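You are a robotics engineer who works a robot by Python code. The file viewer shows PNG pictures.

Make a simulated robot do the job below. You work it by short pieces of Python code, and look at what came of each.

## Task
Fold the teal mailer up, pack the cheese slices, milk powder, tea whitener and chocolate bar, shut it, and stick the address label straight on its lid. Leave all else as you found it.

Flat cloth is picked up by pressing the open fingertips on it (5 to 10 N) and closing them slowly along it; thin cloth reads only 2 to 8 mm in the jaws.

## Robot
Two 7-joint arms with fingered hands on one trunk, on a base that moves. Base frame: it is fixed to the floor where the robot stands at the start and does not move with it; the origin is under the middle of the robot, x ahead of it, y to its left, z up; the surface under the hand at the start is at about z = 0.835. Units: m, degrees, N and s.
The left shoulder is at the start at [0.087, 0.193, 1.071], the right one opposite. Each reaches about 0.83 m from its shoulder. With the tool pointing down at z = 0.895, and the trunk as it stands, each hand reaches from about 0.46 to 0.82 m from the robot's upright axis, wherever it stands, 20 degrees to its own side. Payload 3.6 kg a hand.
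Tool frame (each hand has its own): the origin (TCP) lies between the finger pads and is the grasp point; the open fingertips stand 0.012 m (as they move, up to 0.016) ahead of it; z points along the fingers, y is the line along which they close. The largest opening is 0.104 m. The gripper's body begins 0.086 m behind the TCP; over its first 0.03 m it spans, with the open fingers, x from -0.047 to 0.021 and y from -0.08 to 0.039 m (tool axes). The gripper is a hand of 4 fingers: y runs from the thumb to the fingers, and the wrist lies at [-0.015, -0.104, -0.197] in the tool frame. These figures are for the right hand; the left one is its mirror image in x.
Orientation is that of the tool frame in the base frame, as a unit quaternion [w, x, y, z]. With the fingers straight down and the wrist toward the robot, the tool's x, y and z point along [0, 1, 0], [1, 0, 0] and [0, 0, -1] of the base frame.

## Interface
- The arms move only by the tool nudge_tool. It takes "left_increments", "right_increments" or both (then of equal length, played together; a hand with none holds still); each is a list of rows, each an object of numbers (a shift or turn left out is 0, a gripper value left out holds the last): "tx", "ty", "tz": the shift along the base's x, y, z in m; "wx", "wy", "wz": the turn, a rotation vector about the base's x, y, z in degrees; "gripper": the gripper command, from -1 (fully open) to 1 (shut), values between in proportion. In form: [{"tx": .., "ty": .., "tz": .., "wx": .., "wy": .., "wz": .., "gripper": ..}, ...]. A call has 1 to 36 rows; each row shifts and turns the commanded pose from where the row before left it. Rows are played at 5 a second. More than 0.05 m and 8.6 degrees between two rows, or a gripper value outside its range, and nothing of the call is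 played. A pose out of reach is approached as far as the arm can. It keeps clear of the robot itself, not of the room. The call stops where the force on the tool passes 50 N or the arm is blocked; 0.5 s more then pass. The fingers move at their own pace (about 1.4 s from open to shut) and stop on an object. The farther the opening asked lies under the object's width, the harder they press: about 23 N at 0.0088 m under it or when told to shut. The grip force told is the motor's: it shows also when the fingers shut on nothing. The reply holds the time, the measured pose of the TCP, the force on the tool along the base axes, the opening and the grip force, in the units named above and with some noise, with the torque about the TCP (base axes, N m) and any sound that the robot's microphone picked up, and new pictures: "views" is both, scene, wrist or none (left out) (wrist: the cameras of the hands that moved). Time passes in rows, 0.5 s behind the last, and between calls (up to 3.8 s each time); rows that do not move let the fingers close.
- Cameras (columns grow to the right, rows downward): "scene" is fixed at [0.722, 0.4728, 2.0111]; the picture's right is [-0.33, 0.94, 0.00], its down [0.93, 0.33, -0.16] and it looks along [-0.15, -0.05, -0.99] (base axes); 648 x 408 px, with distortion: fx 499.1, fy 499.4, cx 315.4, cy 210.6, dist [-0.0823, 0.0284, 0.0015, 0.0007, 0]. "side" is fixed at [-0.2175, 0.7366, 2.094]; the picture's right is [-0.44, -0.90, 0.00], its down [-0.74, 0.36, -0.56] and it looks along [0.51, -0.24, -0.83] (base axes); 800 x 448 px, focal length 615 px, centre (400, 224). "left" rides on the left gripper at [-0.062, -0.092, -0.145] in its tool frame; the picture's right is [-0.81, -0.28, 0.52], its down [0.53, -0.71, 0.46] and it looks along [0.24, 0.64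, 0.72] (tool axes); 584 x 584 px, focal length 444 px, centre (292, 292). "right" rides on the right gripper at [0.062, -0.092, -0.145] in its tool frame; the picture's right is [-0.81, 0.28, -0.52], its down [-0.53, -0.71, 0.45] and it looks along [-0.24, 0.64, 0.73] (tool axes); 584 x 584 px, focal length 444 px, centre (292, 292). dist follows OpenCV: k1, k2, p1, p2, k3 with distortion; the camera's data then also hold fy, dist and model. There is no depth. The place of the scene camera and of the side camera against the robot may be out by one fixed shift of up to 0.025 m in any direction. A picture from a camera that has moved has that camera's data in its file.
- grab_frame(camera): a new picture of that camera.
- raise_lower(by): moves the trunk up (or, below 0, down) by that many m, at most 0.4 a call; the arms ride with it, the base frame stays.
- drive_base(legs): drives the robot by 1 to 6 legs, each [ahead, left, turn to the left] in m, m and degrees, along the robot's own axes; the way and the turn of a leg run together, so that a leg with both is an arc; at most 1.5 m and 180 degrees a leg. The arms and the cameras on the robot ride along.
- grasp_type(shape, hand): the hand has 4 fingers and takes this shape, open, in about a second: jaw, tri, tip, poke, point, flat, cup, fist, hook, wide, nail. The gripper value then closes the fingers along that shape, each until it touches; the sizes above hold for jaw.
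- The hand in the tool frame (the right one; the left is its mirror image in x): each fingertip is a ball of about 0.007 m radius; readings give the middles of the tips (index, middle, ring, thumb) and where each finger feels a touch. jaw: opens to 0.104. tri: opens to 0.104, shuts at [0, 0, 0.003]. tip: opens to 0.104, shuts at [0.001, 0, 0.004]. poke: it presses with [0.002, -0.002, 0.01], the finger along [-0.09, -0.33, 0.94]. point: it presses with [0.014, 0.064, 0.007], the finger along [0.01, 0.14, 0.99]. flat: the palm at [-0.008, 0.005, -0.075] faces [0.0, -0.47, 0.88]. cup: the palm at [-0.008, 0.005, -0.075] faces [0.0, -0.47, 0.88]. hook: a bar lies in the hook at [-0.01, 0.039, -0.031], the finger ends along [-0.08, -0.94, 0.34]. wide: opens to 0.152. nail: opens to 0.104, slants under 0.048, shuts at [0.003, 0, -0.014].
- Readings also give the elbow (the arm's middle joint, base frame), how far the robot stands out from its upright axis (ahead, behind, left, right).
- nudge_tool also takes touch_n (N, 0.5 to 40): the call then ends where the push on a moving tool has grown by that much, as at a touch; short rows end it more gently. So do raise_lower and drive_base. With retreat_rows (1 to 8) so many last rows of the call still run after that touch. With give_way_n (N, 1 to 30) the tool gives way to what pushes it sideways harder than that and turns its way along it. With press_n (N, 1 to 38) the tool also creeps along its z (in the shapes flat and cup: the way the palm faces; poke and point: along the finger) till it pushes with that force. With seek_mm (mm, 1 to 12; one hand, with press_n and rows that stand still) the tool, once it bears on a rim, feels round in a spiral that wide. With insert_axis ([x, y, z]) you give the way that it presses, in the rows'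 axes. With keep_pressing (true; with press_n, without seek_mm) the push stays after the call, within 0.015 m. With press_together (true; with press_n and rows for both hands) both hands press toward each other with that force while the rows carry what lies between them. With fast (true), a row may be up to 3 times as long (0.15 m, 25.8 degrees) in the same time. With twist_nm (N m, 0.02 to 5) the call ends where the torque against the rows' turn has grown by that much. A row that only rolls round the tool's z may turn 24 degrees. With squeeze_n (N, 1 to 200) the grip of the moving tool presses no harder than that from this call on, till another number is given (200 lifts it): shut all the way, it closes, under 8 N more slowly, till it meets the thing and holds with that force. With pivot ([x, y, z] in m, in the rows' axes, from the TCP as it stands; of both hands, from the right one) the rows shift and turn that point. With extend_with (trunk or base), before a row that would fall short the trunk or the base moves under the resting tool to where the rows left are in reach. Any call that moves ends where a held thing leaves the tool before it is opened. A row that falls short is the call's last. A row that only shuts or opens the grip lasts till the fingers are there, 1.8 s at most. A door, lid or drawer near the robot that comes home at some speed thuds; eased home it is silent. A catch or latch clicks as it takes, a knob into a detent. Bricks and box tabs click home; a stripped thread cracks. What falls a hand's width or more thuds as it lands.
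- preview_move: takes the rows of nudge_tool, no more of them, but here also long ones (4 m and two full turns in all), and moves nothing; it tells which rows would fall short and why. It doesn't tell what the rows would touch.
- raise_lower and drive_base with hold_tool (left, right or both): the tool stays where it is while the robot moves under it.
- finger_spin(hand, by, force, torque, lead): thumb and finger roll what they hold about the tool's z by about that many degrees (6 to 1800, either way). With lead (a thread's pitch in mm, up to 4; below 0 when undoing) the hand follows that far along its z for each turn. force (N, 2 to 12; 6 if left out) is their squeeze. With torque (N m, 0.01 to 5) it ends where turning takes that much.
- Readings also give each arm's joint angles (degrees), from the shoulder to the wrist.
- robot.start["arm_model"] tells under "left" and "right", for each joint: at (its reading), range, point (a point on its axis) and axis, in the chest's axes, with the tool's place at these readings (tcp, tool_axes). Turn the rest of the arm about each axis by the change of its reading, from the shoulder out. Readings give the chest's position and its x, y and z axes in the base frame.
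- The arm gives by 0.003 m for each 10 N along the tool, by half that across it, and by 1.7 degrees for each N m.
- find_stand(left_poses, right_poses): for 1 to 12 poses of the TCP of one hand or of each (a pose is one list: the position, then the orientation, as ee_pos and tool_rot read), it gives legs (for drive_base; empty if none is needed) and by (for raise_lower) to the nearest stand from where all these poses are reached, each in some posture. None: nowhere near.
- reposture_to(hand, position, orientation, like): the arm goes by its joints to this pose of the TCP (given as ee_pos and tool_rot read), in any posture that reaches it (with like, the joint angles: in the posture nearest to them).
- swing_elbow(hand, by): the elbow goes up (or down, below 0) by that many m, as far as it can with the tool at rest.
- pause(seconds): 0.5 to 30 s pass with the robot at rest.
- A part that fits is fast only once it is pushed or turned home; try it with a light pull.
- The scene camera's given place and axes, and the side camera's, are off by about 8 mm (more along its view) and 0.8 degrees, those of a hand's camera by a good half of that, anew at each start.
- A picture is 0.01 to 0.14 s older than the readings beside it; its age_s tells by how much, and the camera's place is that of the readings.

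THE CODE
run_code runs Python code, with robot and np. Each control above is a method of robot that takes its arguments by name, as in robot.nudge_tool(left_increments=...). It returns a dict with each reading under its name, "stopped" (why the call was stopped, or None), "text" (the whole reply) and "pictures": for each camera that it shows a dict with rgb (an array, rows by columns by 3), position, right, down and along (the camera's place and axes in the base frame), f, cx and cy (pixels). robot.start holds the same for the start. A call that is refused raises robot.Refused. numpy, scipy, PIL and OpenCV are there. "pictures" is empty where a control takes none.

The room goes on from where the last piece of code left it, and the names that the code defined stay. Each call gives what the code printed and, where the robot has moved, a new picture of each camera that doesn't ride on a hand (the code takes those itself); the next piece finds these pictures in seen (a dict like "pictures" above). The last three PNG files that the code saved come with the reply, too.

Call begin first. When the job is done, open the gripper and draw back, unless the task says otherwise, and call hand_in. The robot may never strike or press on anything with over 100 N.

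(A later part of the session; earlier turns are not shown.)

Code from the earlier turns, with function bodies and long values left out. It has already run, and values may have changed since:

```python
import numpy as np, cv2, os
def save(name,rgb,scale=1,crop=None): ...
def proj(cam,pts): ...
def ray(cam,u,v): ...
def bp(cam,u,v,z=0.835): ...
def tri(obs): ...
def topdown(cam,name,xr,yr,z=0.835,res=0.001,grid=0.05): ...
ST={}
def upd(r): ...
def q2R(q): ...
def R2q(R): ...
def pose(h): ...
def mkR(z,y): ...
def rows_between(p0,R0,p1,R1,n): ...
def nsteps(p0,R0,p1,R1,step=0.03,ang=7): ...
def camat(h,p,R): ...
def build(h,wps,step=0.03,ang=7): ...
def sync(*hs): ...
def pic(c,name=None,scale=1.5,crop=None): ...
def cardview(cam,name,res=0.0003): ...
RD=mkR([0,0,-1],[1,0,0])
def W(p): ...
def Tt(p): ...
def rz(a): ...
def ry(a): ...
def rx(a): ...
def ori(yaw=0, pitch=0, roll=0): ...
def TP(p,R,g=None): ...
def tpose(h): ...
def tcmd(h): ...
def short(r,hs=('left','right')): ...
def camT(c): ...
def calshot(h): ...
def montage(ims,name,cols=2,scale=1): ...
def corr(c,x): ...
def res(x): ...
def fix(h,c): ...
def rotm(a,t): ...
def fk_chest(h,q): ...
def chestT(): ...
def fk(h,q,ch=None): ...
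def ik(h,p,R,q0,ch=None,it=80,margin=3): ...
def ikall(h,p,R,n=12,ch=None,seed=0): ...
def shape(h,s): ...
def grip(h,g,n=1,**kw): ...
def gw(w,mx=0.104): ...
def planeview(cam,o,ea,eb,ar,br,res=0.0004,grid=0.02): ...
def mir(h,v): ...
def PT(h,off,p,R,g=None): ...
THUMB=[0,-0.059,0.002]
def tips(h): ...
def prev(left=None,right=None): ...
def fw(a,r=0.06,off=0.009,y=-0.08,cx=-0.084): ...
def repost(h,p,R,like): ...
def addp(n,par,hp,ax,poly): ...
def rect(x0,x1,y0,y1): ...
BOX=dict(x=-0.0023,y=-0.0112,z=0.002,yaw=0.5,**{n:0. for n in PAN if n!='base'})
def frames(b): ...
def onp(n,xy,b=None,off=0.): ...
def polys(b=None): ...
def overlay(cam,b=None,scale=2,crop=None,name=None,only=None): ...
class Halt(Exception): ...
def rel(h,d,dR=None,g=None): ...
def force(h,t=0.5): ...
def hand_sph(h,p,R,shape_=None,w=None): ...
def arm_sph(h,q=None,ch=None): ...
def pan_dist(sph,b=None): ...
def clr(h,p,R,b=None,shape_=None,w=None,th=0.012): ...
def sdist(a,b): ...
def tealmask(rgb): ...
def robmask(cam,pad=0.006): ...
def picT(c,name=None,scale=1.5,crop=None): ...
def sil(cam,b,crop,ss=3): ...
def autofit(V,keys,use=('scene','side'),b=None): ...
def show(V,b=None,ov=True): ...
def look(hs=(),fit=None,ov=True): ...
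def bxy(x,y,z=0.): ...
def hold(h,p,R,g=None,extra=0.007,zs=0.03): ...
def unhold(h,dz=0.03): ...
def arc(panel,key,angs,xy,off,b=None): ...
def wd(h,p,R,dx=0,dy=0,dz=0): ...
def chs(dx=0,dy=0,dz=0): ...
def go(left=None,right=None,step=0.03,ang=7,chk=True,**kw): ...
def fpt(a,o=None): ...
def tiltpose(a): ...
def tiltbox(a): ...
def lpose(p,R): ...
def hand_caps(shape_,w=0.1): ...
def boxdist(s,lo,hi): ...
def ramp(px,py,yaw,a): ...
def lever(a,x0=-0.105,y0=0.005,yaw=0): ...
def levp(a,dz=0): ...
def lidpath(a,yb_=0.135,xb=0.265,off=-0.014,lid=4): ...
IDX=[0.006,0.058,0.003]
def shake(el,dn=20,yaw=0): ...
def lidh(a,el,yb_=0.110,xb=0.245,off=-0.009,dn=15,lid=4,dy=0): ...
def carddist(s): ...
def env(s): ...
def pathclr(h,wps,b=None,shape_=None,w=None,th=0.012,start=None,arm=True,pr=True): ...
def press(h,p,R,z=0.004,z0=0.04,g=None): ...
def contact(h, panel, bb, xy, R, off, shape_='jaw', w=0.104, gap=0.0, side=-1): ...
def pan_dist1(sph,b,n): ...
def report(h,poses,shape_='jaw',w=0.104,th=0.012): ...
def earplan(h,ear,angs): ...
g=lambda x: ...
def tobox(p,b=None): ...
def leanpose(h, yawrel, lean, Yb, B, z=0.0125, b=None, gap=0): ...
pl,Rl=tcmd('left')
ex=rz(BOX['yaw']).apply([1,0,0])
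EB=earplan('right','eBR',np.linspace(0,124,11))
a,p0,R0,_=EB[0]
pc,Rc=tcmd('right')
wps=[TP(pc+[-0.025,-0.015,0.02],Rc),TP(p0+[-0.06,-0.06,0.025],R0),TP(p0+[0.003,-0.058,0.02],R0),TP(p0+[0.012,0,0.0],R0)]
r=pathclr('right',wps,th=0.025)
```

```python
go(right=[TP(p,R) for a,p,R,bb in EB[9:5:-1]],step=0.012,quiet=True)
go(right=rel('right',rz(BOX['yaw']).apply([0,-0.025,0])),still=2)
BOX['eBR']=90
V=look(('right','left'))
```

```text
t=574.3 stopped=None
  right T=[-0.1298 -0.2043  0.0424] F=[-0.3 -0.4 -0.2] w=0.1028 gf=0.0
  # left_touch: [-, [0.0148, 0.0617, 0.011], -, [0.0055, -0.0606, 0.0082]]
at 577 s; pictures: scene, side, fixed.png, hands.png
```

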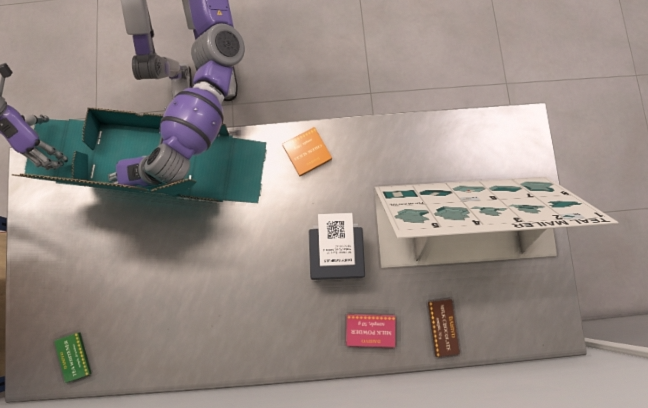

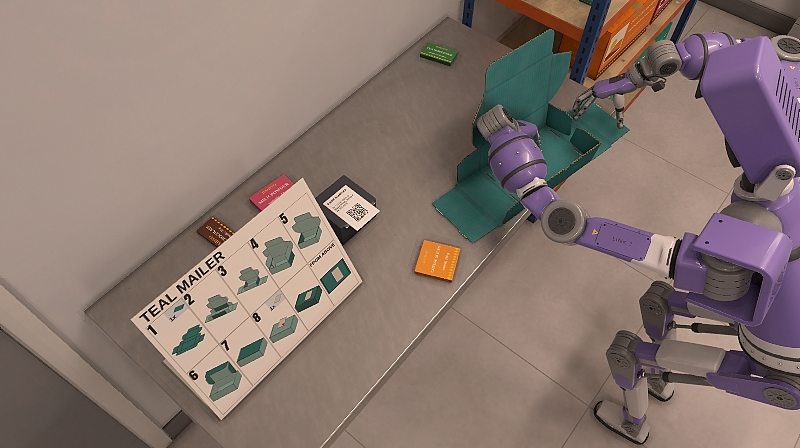

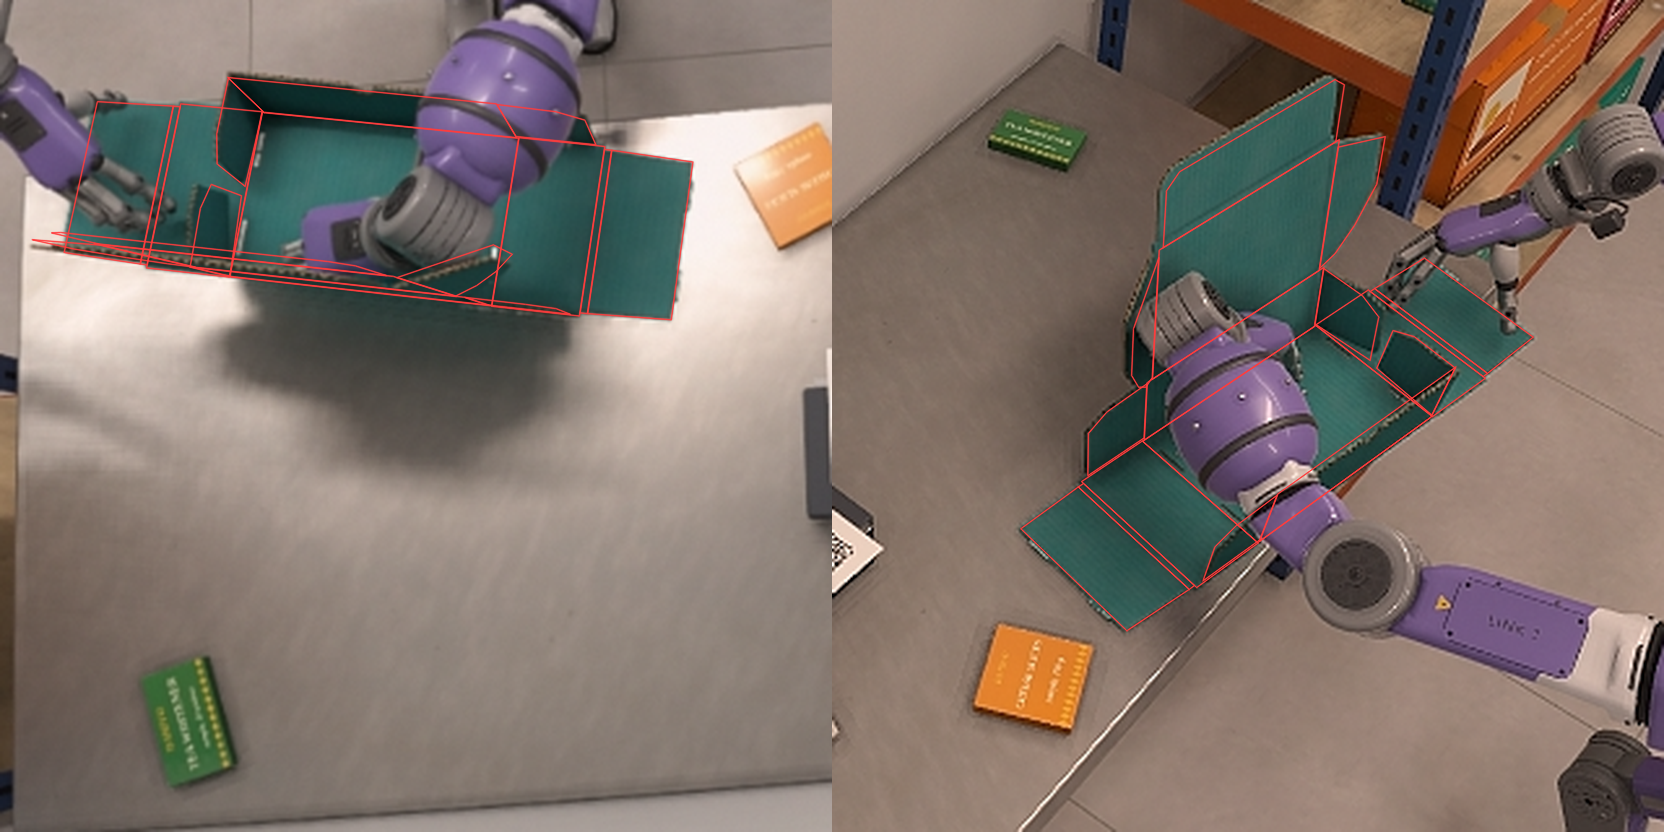

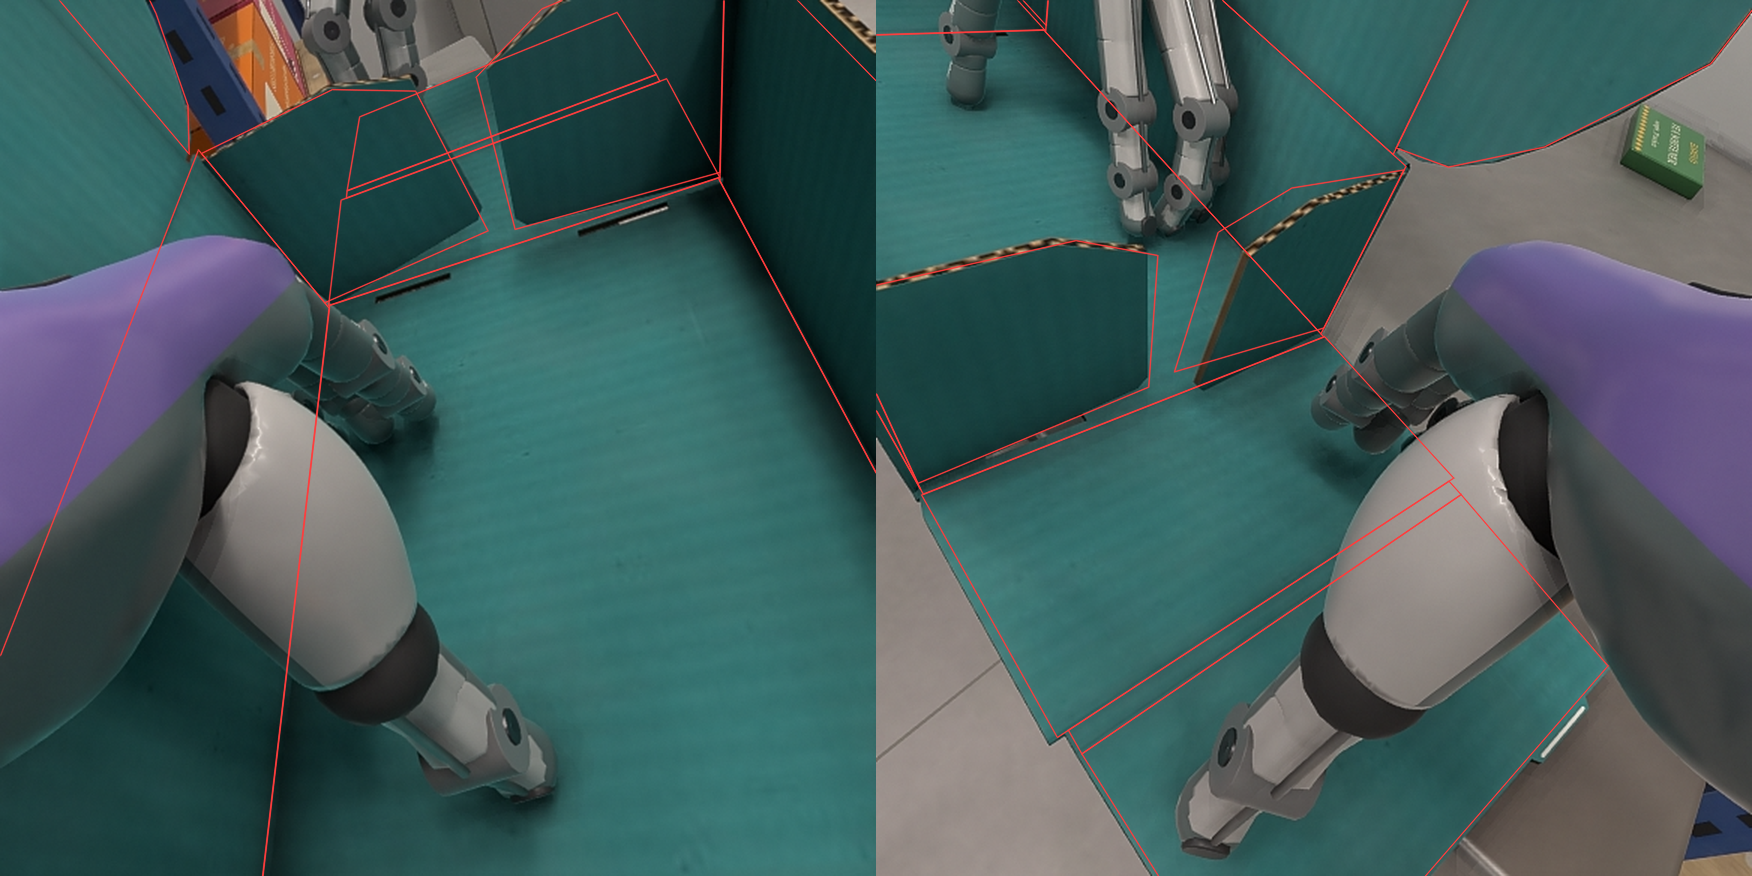

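```python
BOX['B']=83
EB2=earplan('right','eBR',[80,100,120,133]);report('right',EB2)
go(right=[TP(p,R) for a,p,R,bb in EB2],step=0.008,still=2)
go(right=[TP(p,R) for a,p,R,bb in EB2[2::-1]],step=0.012,quiet=True)
go(right=rel('right',rz(BOX['yaw']).apply([0,-0.025,0])),still=2)
BOX['eBR']=90
V=look(('right','left'))
```

```text
80 [-0.125 -0.178  0.043] {'eBR': 0} {} 0.372
100 [-0.123 -0.165  0.042] {'eBR': 0} {} 0.375
120 [-0.112 -0.15   0.039] {'eBR': 0} {} 0.383
133 [-0.106 -0.141  0.038] {'eBR': 0} {} 0.388
t=582.0 stopped=None
  right T=[-0.1048 -0.142   0.0378] F=[-0.6 -1.1  0.2] w=0.1042 gf=0.0
  # left_touch: [-, [0.0146, 0.0619, 0.0106], -, [0.0055, -0.0619, 0.0079]]
  # right_touch: [-, [-0.011, 0.0734, -0.0111], -, -]
t=585.4 stopped=None
  right T=[-0.1307 -0.2021  0.0434] F=[ 0.1 -0.2  0.5] w=0.1042 gf=0.0
  # left_touch: [-, [0.0154, 0.0614, 0.0109], -, [0.0049, -0.0608, 0.0082]]
at 588 s; pictures: scene, side, fixed.png, hands.png
```

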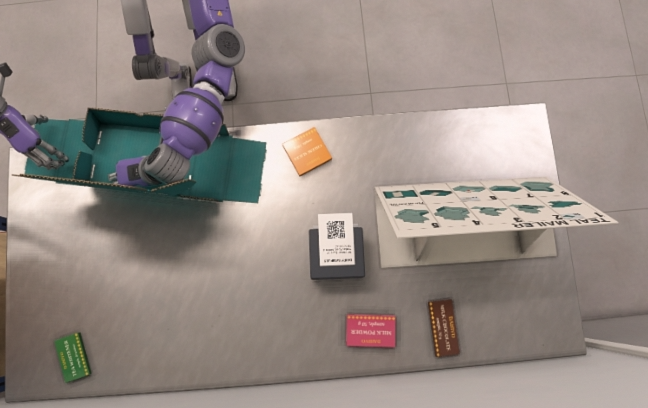

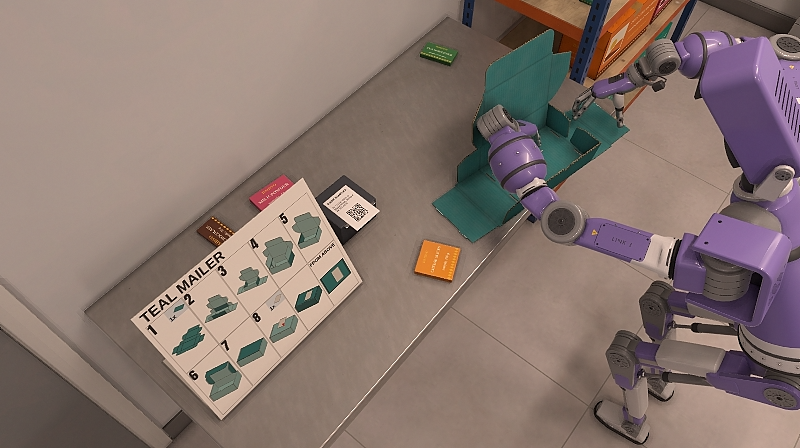

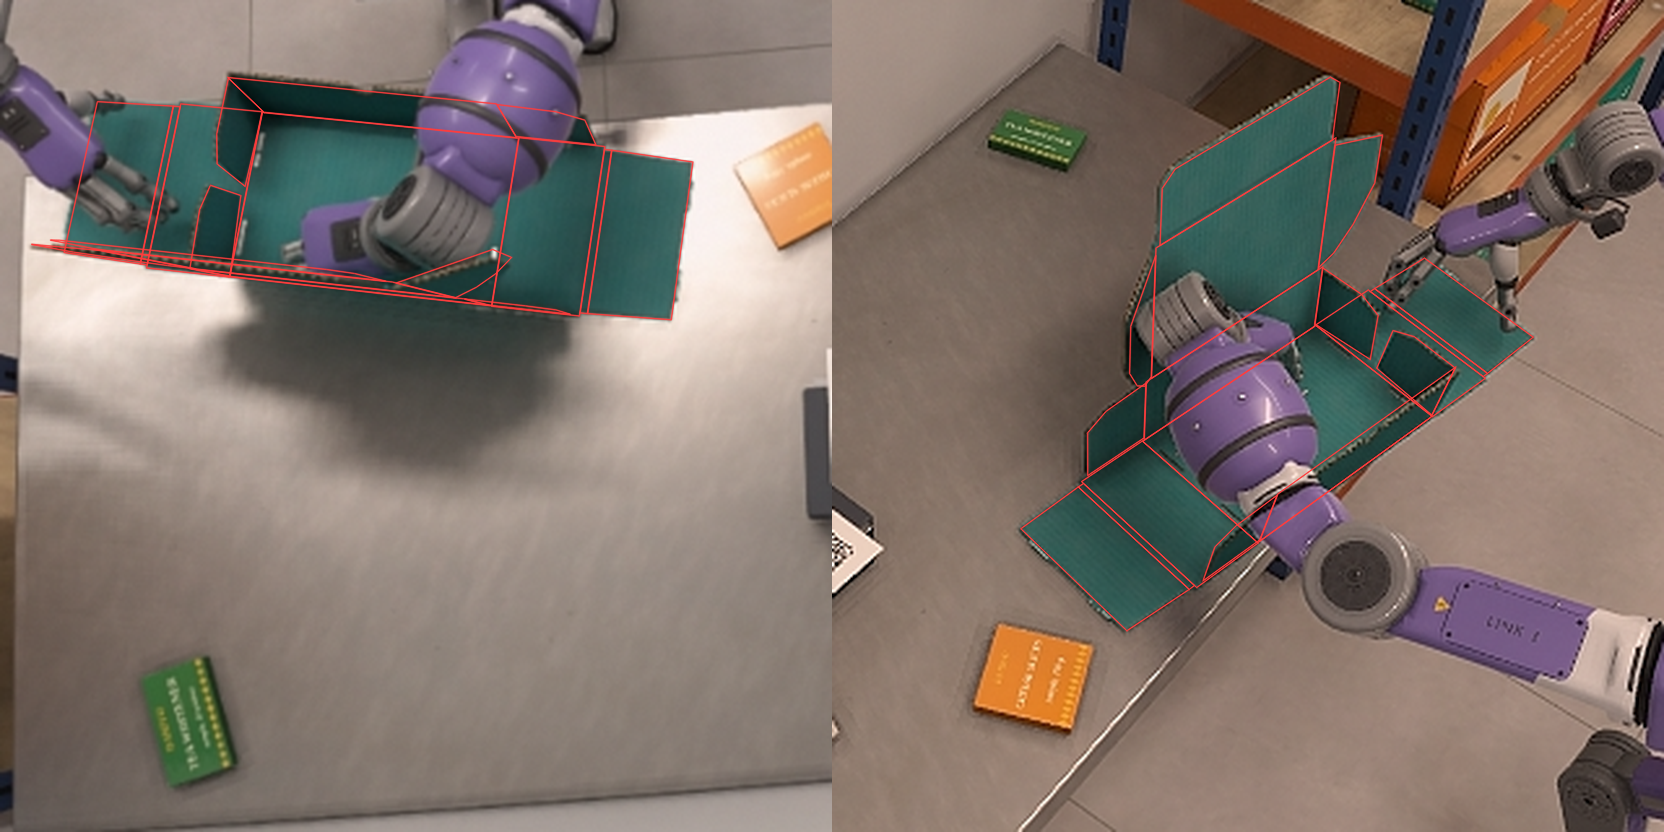

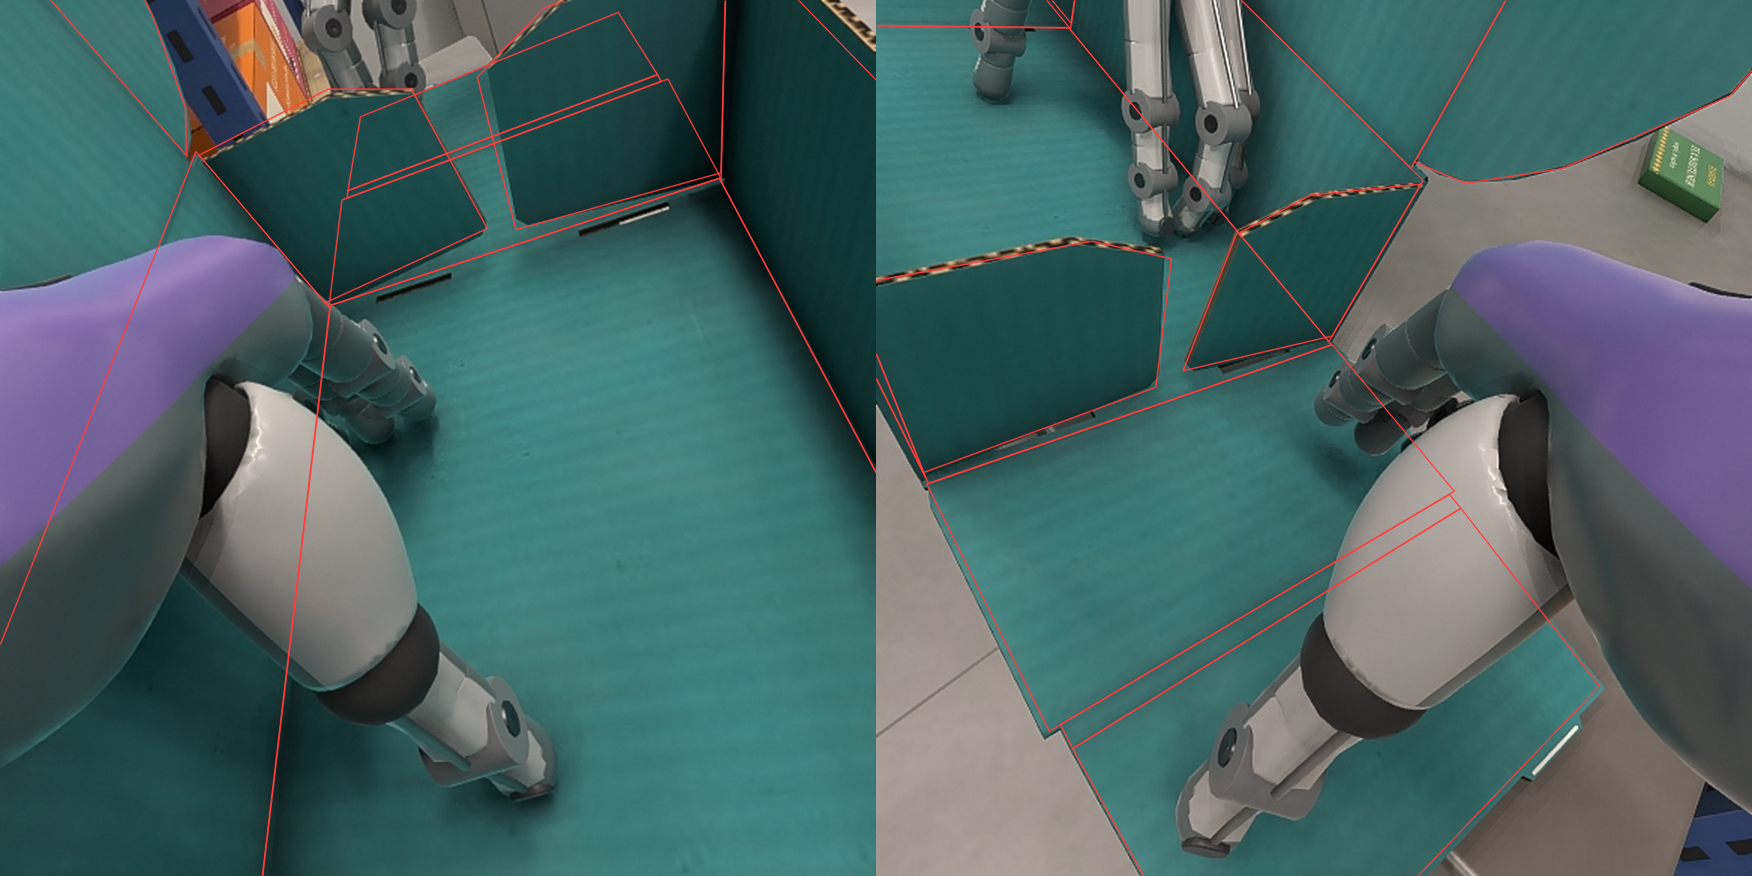

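```python
BOX['F']=85
yb=BOX['yaw'];Rh=ori(yb-65);ph=bxy(-0.006,0.056,0.03)
pl,Rl=tpose('left')
w=[TP(pl+[-0.004,0,0.016],Rl),TP(ph,Rh)]
pathclr('left',w,th=0.02)
unhold('left',0.014)
go(left=TP(ph,Rh),step=0.012,ang=4,quiet=True)
go(left=TP([ph[0],ph[1],0.003],Rh),step=0.006,still=2)
# plan: thumb under the outer panel
def flapplan(h,angs,r=0.072,xb=-0.058):
    s=1 if h=='left' else -1;k='sL' if h=='left' else 'sR';out=[]
    for a in angs:
        bb=dict(BOX);bb[k]=a
        R=rz(BOX['yaw'])*rx(s*np.interp(a,[0,80],[0,40]))*ry(-55)*RD
        p=onp(k,(xb,s*(0.127+r)),bb,-0.009)-R.apply(mir(h,THUMB))
        out.append((a,p,R,bb))
    return out
FP=flapplan('right',np.linspace(0,80,9),r=0.1)
report('right',FP,th=0.02)
for a,p,R,bb in FP[::4]: print(tobox(p+R.apply(THUMB)).round(3),tobox(p+R.apply(IDX)).round(3),(p+R.apply(THUMB)).round(3))
```

```text
left [{'base': -6, 'B': -6, 'lid': -6, 'wL': 2, 'table': -4}, {'base': 14, 'B': 7, 'lid': 8, 'wL': 18, 'table': 16}]
  !! left off by [-0.0014 -0.0006  0.0091], 1.4 deg
t=595.0 stopped=None
  left T=[-0.0683  0.0567  0.0121] F=[-1.5  2.5 14.5] w=0.0969 gf=0.0
  # left_touch: [-, [0.0086, 0.0603, 0.0106], -, [0.0004, -0.0597, 0.0082]]
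0.0 [-0.145 -0.216  0.042] {'sR': 8, 'tR': 1, 'iR': -8} {} 0.254
10.0 [-0.144 -0.211  0.06 ] {'sR': 9, 'tR': 2, 'iR': -8} {} 0.244
20.0 [-0.142 -0.204  0.076] {'sR': 9, 'tR': 3, 'iR': -8} {} 0.237
30.0 [-0.14  -0.194  0.092] {'sR': 10, 'tR': 3, 'iR': -8} {} 0.233
40.0 [-0.137 -0.182  0.106] {'sR': 10, 'tR': 3, 'iR': -9} {} 0.233
50.0 [-0.134 -0.167  0.118] {'sR': 10, 'tR': 4, 'iR': -9} {} 0.236
60.0 [-0.131 -0.15   0.127] {'sR': 10, 'tR': 4, 'iR': -9} {} 0.244
70.0 [-0.127 -0.132  0.133] {'sR': 10, 'tR': 4, 'iR': -8} {} 0.255
80.0 [-0.123 -0.112  0.137] {'sR': 10, 'tR': 4, 'iR': -8} {} 0.269
[-0.058 -0.227 -0.009] [ 0.01  -0.221  0.086] [-0.176 -0.209 -0.007]
[-0.058 -0.209  0.057] [ 0.01  -0.171  0.145] [-0.172 -0.192  0.059]
[-0.058 -0.153  0.097] [ 0.01  -0.087  0.166] [-0.161 -0.137  0.099]
at 595 s; pictures: scene, side
```

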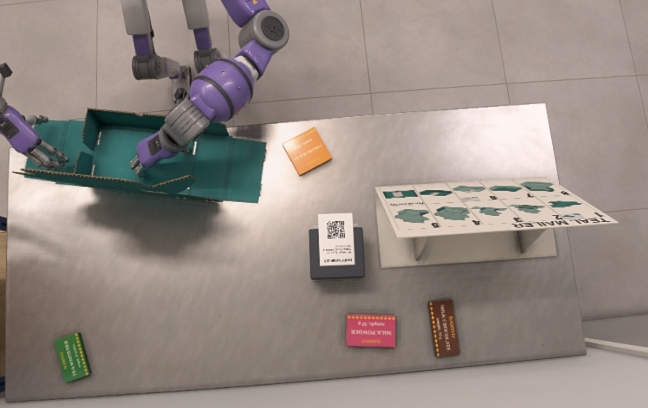

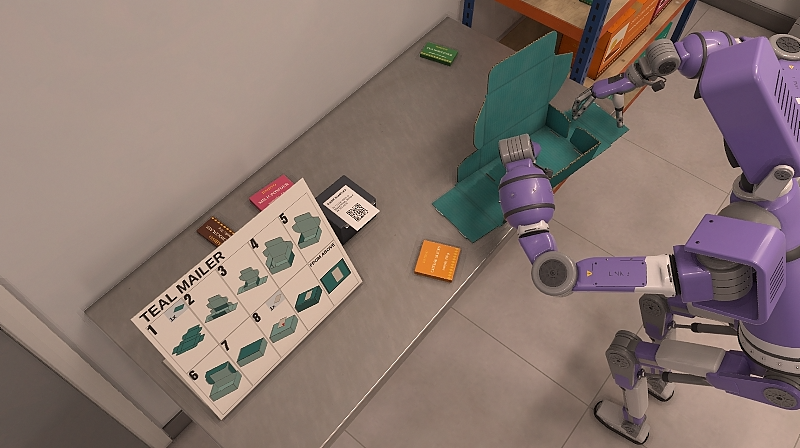

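```python
def flapplan(h,angs,r=0.13,xb=-0.055,yw=45,pt=65,rl=0.55):
    s=1 if h=='left' else -1;k='sL' if h=='left' else 'sR';ki='i'+k[1];out=[]
    for a in angs:
        bb=dict(BOX);bb[k]=a
        R=rz(BOX['yaw'])*rx(s*a*rl)*ori(-s*yw,pt)
        out.append((a,contact(h,ki,bb,(xb,s*(0.127+r)),R,THUMB),R,bb))
    return out
print(ST['right_joint angles'])
for yw,pt in((35,65),(50,65),(65,65),(50,75)):
    FP=flapplan('right',np.linspace(0,80,5),yw=yw,pt=pt);print(yw,pt)
    report('right',FP,th=0.02)
    q=ST['right_joint angles']
    for a,p,R,bb in FP[::2]:
        print('   ',ik('right',p,R,q))
```

```text
[122.1, 69.9, -87.8, 114.5, 87.4, -51.3, 25.3]
35 65
0.0 [-0.158 -0.23   0.019] {'iR': 0} {} 0.329
20.0 [-0.157 -0.222  0.069] {'iR': 0} {} 0.28
40.0 [-0.151 -0.198  0.11 ] {'iR': 0} {} 0.243
60.0 [-0.143 -0.159  0.141] {'iR': 0} {} 0.226
80.0 [-0.133 -0.109  0.157] {'iR': 0} {} 0.235
    (array([ 63.18629947,  82.04138629, -75.7388771 , 125.14530853,
       -89.39072977, -51.6986903 , 147.77209913]), np.float64(1.195916023734934e-05))
    (array([ 87.36357146,  89.07087522, -73.63803212, 141.        ,
       -33.93807083, -32.5550432 ,  92.4173308 ]), np.float64(0.025157592948926763))
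    (array([107.83719178,  60.43304574, -68.29724316, 141.        ,
        22.41828565, -65.14830404,  35.06005433]), np.float64(0.0363934550906334))
50 65
0.0 [-0.161 -0.225  0.008] {'iR': 0} {} 0.373
20.0 [-0.16  -0.222  0.056] {'iR': 0} {} 0.326
40.0 [-0.156 -0.2    0.101] {'iR': 0} {} 0.287
60.0 [-0.148 -0.16   0.135] {'iR': 0} {} 0.265
80.0 [-0.137 -0.108  0.153] {'iR': 0} {} 0.269
    (array([ 66.84325696,  81.68414633, -76.7113598 , 114.63728602,
        64.81650678,  47.18522228,  -3.25577654]), np.float64(9.716260802495864e-06))
    (array([106.85354822,  91.90184865, -89.63570939, 134.45401203,
       -70.17868924,  -8.74207639, 135.1506162 ]), np.float64(1.4258863828248007e-05))
    (array([109.07497788,  65.38971227, -63.79560989, 138.41346686,
        48.83382658, -49.69565019,  20.52852486]), np.float64(2.178353385047174e-06))
65 65
0.0 [-0.165 -0.22  -0.004] {'iR': 0} {} 0.422
20.0 [-0.165 -0.219  0.051] {'iR': 0} {} 0.374
40.0 [-0.16  -0.195  0.1  ] {'iR': 0} {} 0.334
60.0 [-0.151 -0.154  0.135] {'iR': 0} {} 0.313
80.0 [-0.14  -0.101  0.152] {'iR': 0} {} 0.315
    (array([ 69.78874311,  77.65239297, -75.5527985 , 102.32406693,
        38.81811377,  51.96732041,  24.28194902]), np.float64(1.967632562377104e-06))
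    (array([ 36.16520265,  47.90180415,  12.2462055 , 123.83552573,
       102.24220552, -51.12100763, -46.01343889]), np.float64(3.942912382092625e-05))
    (array([109.68183025,  64.27927648, -61.03794497, 128.24449224,
        79.28225686, -45.64304358,  -2.48521086]), np.float64(3.91556283954536e-06))
50 75
0.0 [-0.169 -0.231  0.024] {'iR': 0} {} 0.387
20.0 [-0.167 -0.223  0.072] {'iR': 0} {} 0.337
40.0 [-0.161 -0.195  0.117] {'iR': 0} {} 0.293
60.0 [-0.152 -0.152  0.149] {'iR': 0} {} 0.265
80.0 [-0.141 -0.099  0.163] {'iR': 0} {} 0.262
    (array([ 64.32246539,  79.48415628, -76.9893919 , 111.20844416,
        62.09007706,  59.7533438 ,  -2.56246383]), np.float64(5.553680719726503e-06))
    (array([ 91.39973941,  92.30820679, -79.28670754, 133.12041109,
        79.23693838,  21.60642034, -17.70785479]), np.float64(4.6847025791606605e-06))
    (array([106.11651681,  69.92995686, -65.69017404, 139.87403003,
        39.63299897, -35.63475269,  25.50485048]), np.float64(4.40921804513246e-06))
at 595 s; pictures: none, as the robot has not moved
```

```python
FP=flapplan('right',np.linspace(0,80,9),r=0.153,xb=-0.048,yw=72,pt=55,rl=0.6)
report('right',FP,th=0.02)
for a,p,R,bb in FP[::2]:
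    Rp,t=frames(bb)['iR'];print(a,((p+R.apply(THUMB)-t)@Rp).round(3),((p+R.apply(IDX)-t)@Rp).round(3),(p+R.apply(THUMB)).round(3))
a,p0,R0,_=FP[0];pc,Rc=tcmd('right');ey=rz(BOX['yaw']).apply([0,1,0]);ex=rz(BOX['yaw']).apply([1,0,0])
wps=[TP(pc+[-0.03,-0.02,0.03],Rc),TP(p0-ey*0.04-ex*0.02+[0,0,0.04],R0),TP(p0-ey*0.04-ex*0.01+[0,0,-0.012],R0),TP(p0+[0,0,-0.012],R0)]
pathclr('right',wps,th=0.03)
prev(right=wps+[TP(p,R) for a,p,R,bb in FP])
```

```text
0.0 [-0.161 -0.235  0.018] {'iR': 0} {} 0.424
10.0 [-0.161 -0.233  0.046] {'iR': 0} {} 0.402
20.0 [-0.159 -0.225  0.072] {'iR': 0} {} 0.383
30.0 [-0.156 -0.213  0.096] {'iR': 0} {} 0.367
40.0 [-0.153 -0.195  0.118] {'iR': 0} {} 0.356
50.0 [-0.149 -0.175  0.135] {'iR': 0} {} 0.35
60.0 [-0.144 -0.151  0.148] {'iR': 0} {} 0.35
70.0 [-0.138 -0.125  0.157] {'iR': 0} {} 0.355
80.0 [-0.132 -0.098  0.161] {'iR': 0} {} 0.365
0.0 [-0.048 -0.28  -0.033] [-0.033 -0.214  0.062] [-0.177 -0.263 -0.031]
20.0 [-0.048 -0.28  -0.026] [-0.033 -0.227  0.078] [-0.177 -0.262  0.03 ]
40.0 [-0.048 -0.28  -0.02 ] [-0.033 -0.242  0.09 ] [-0.172 -0.24   0.085]
60.0 [-0.048 -0.28  -0.017] [-0.033 -0.258  0.098] [-0.164 -0.202  0.126]
80.0 [-0.048 -0.28  -0.013] [-0.033 -0.274  0.103] [-0.154 -0.152  0.15 ]
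right [{}, {'iR': 16}, {'iR': 16}, {'iR': 2}]
every row is in reach
at 596 s; pictures: scene, side
```

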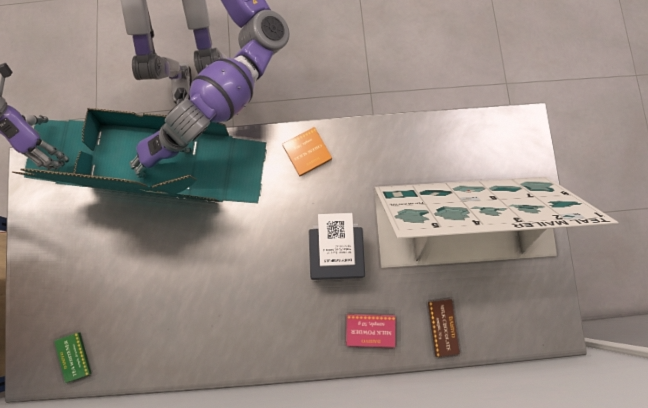

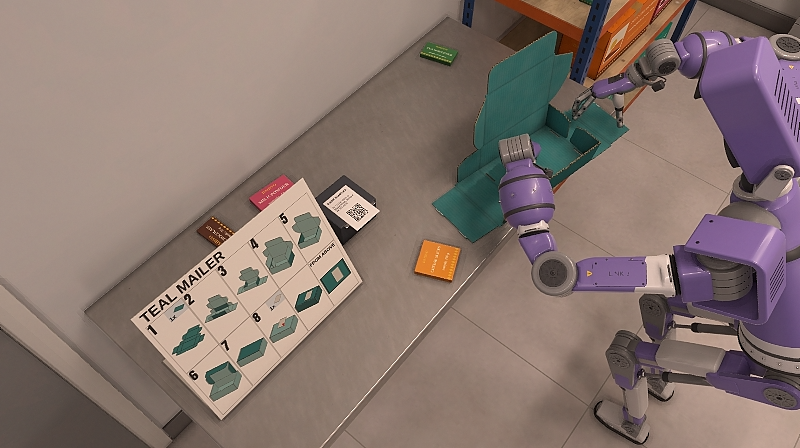

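```python
FP=flapplan('right',np.linspace(0,80,9),r=0.152,xb=-0.046,yw=72,pt=64,rl=0.7)
a,p0,R0,_=FP[0]
wps=[TP(pc+[-0.03,-0.02,0.03],Rc),TP(p0-ey*0.045-ex*0.02+[0,0,0.04],R0),TP(p0-ey*0.045-ex*0.01+[0,0,-0.014],R0),TP(p0+[0,0,-0.014],R0)]
r=pathclr('right',wps,th=0.03);report('right',FP[::2],th=0.02)
if all(v>2 for d in r for v in d.values()):
    go(right=wps,step=0.025,still=1)
    print(ST['right_joint angles'],tips('right').round(3))
    V=look(('right','left'),fit=['x','y','yaw','B','lid'])
```

```text
right [{}, {'iR': 22}, {'iR': 20}, {'iR': 7}]
0.0 [-0.163 -0.241  0.03 ] {'iR': 0} {} 0.437
20.0 [-0.16  -0.228  0.08 ] {'iR': 0} {} 0.391
40.0 [-0.153 -0.196  0.123] {'iR': 0} {} 0.358
60.0 [-0.144 -0.151  0.151] {'iR': 0} {} 0.348
80.0 [-0.133 -0.097  0.161] {'iR': 0} {} 0.362
t=601.2 stopped=None
  right T=[-0.1616 -0.2413  0.016 ] F=[-0.4 -0.6  0.4] w=0.1042 gf=0.0
  # left_touch: [-, [0.0087, 0.0624, 0.012], -, [-0.003, -0.062, 0.0077]]
[35.6, 25.4, 22.0, 96.0, 121.4, -75.7, -76.3] [[-0.153 -0.213  0.068]
 [-0.138 -0.221  0.067]
 [-0.126 -0.232  0.068]
 [-0.174 -0.262 -0.038]]
{'x': -0.0714, 'y': 0.0011, 'yaw': -11.7883, 'B': 84.8295, 'lid': -0.265}
at 604 s; pictures: scene, side, fixed.png, hands.png
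```

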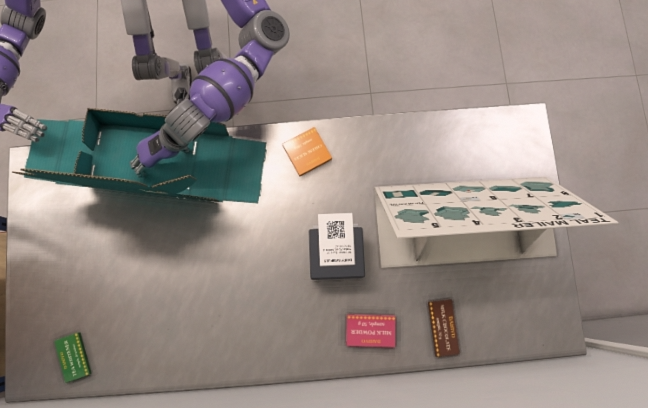

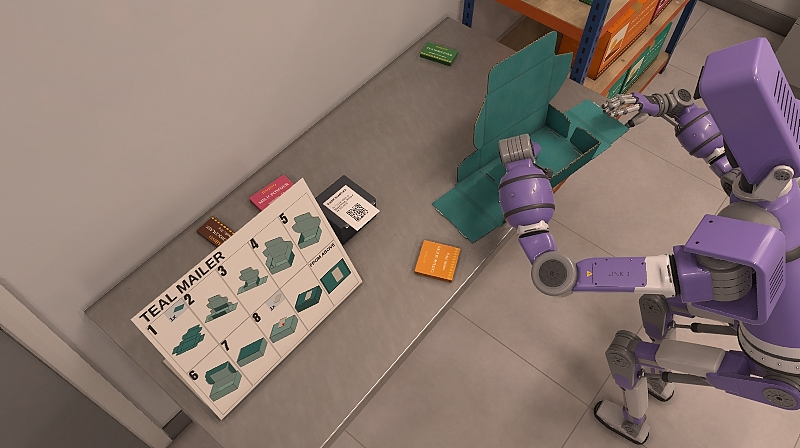

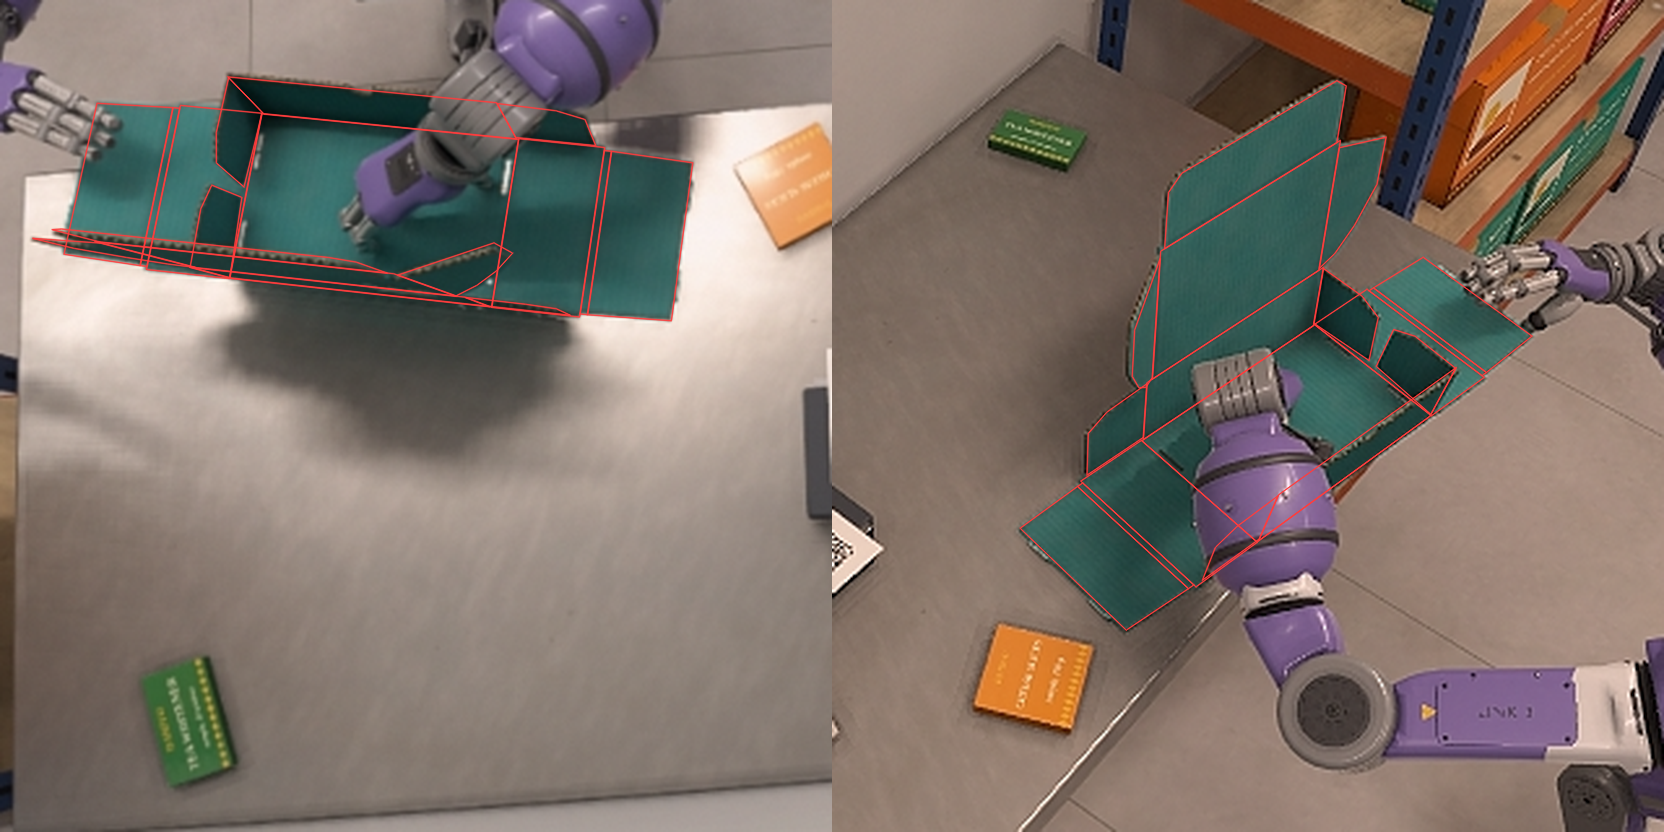

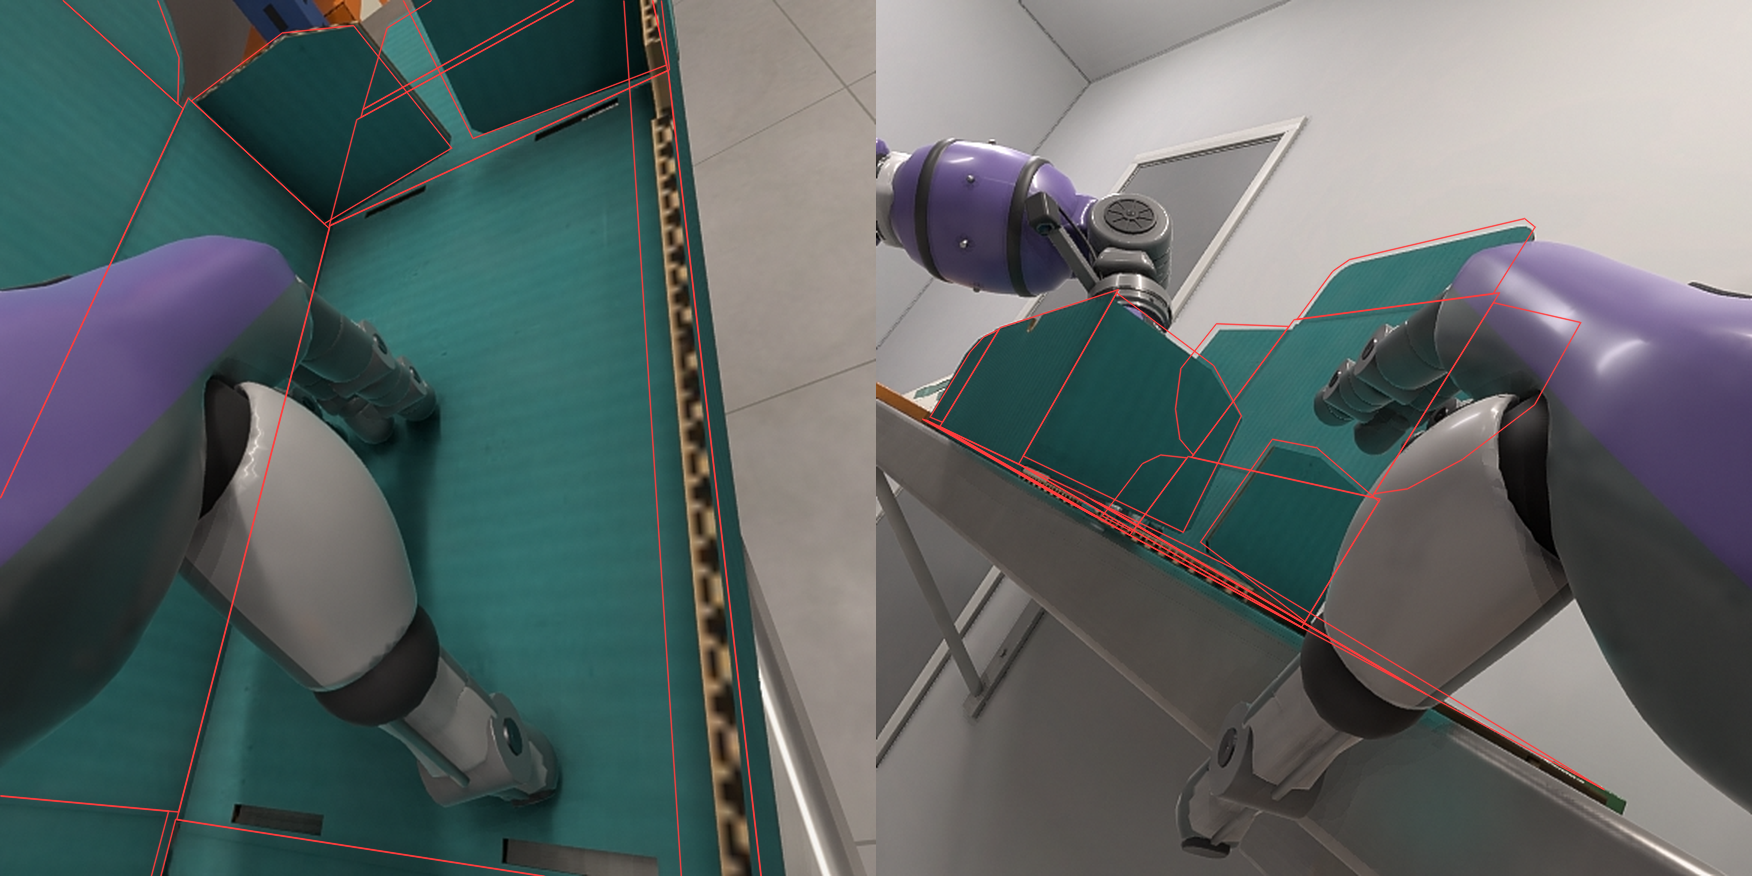

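```python
go(right=[TP(p,R) for a,p,R,bb in FP[:5]],step=0.012,still=2)
BOX['sR']=35;BOX['tR']=5;BOX['iR']=5
print(ST['right_joint angles'])
V=look(('right','left'),fit=['sR','iR'])
```

```text
t=609.4 stopped=None
  right T=[-0.1531 -0.1948  0.122 ] F=[ 0.1 -0.8 -0.4] w=0.0947 gf=0.0
  # left_touch: [-, [0.0093, 0.0626, 0.0111], -, [-0.0039, -0.0621, 0.0075]]
  # right_touch: [-, -, -, [0.0024, -0.0464, -0.019]]
[51.5, 48.3, 7.0, 118.2, 101.9, -65.7, -41.0]
{'sR': 29.9317, 'iR': 16.0989}
at 612 s; pictures: scene, side, fixed.png, hands.png
```

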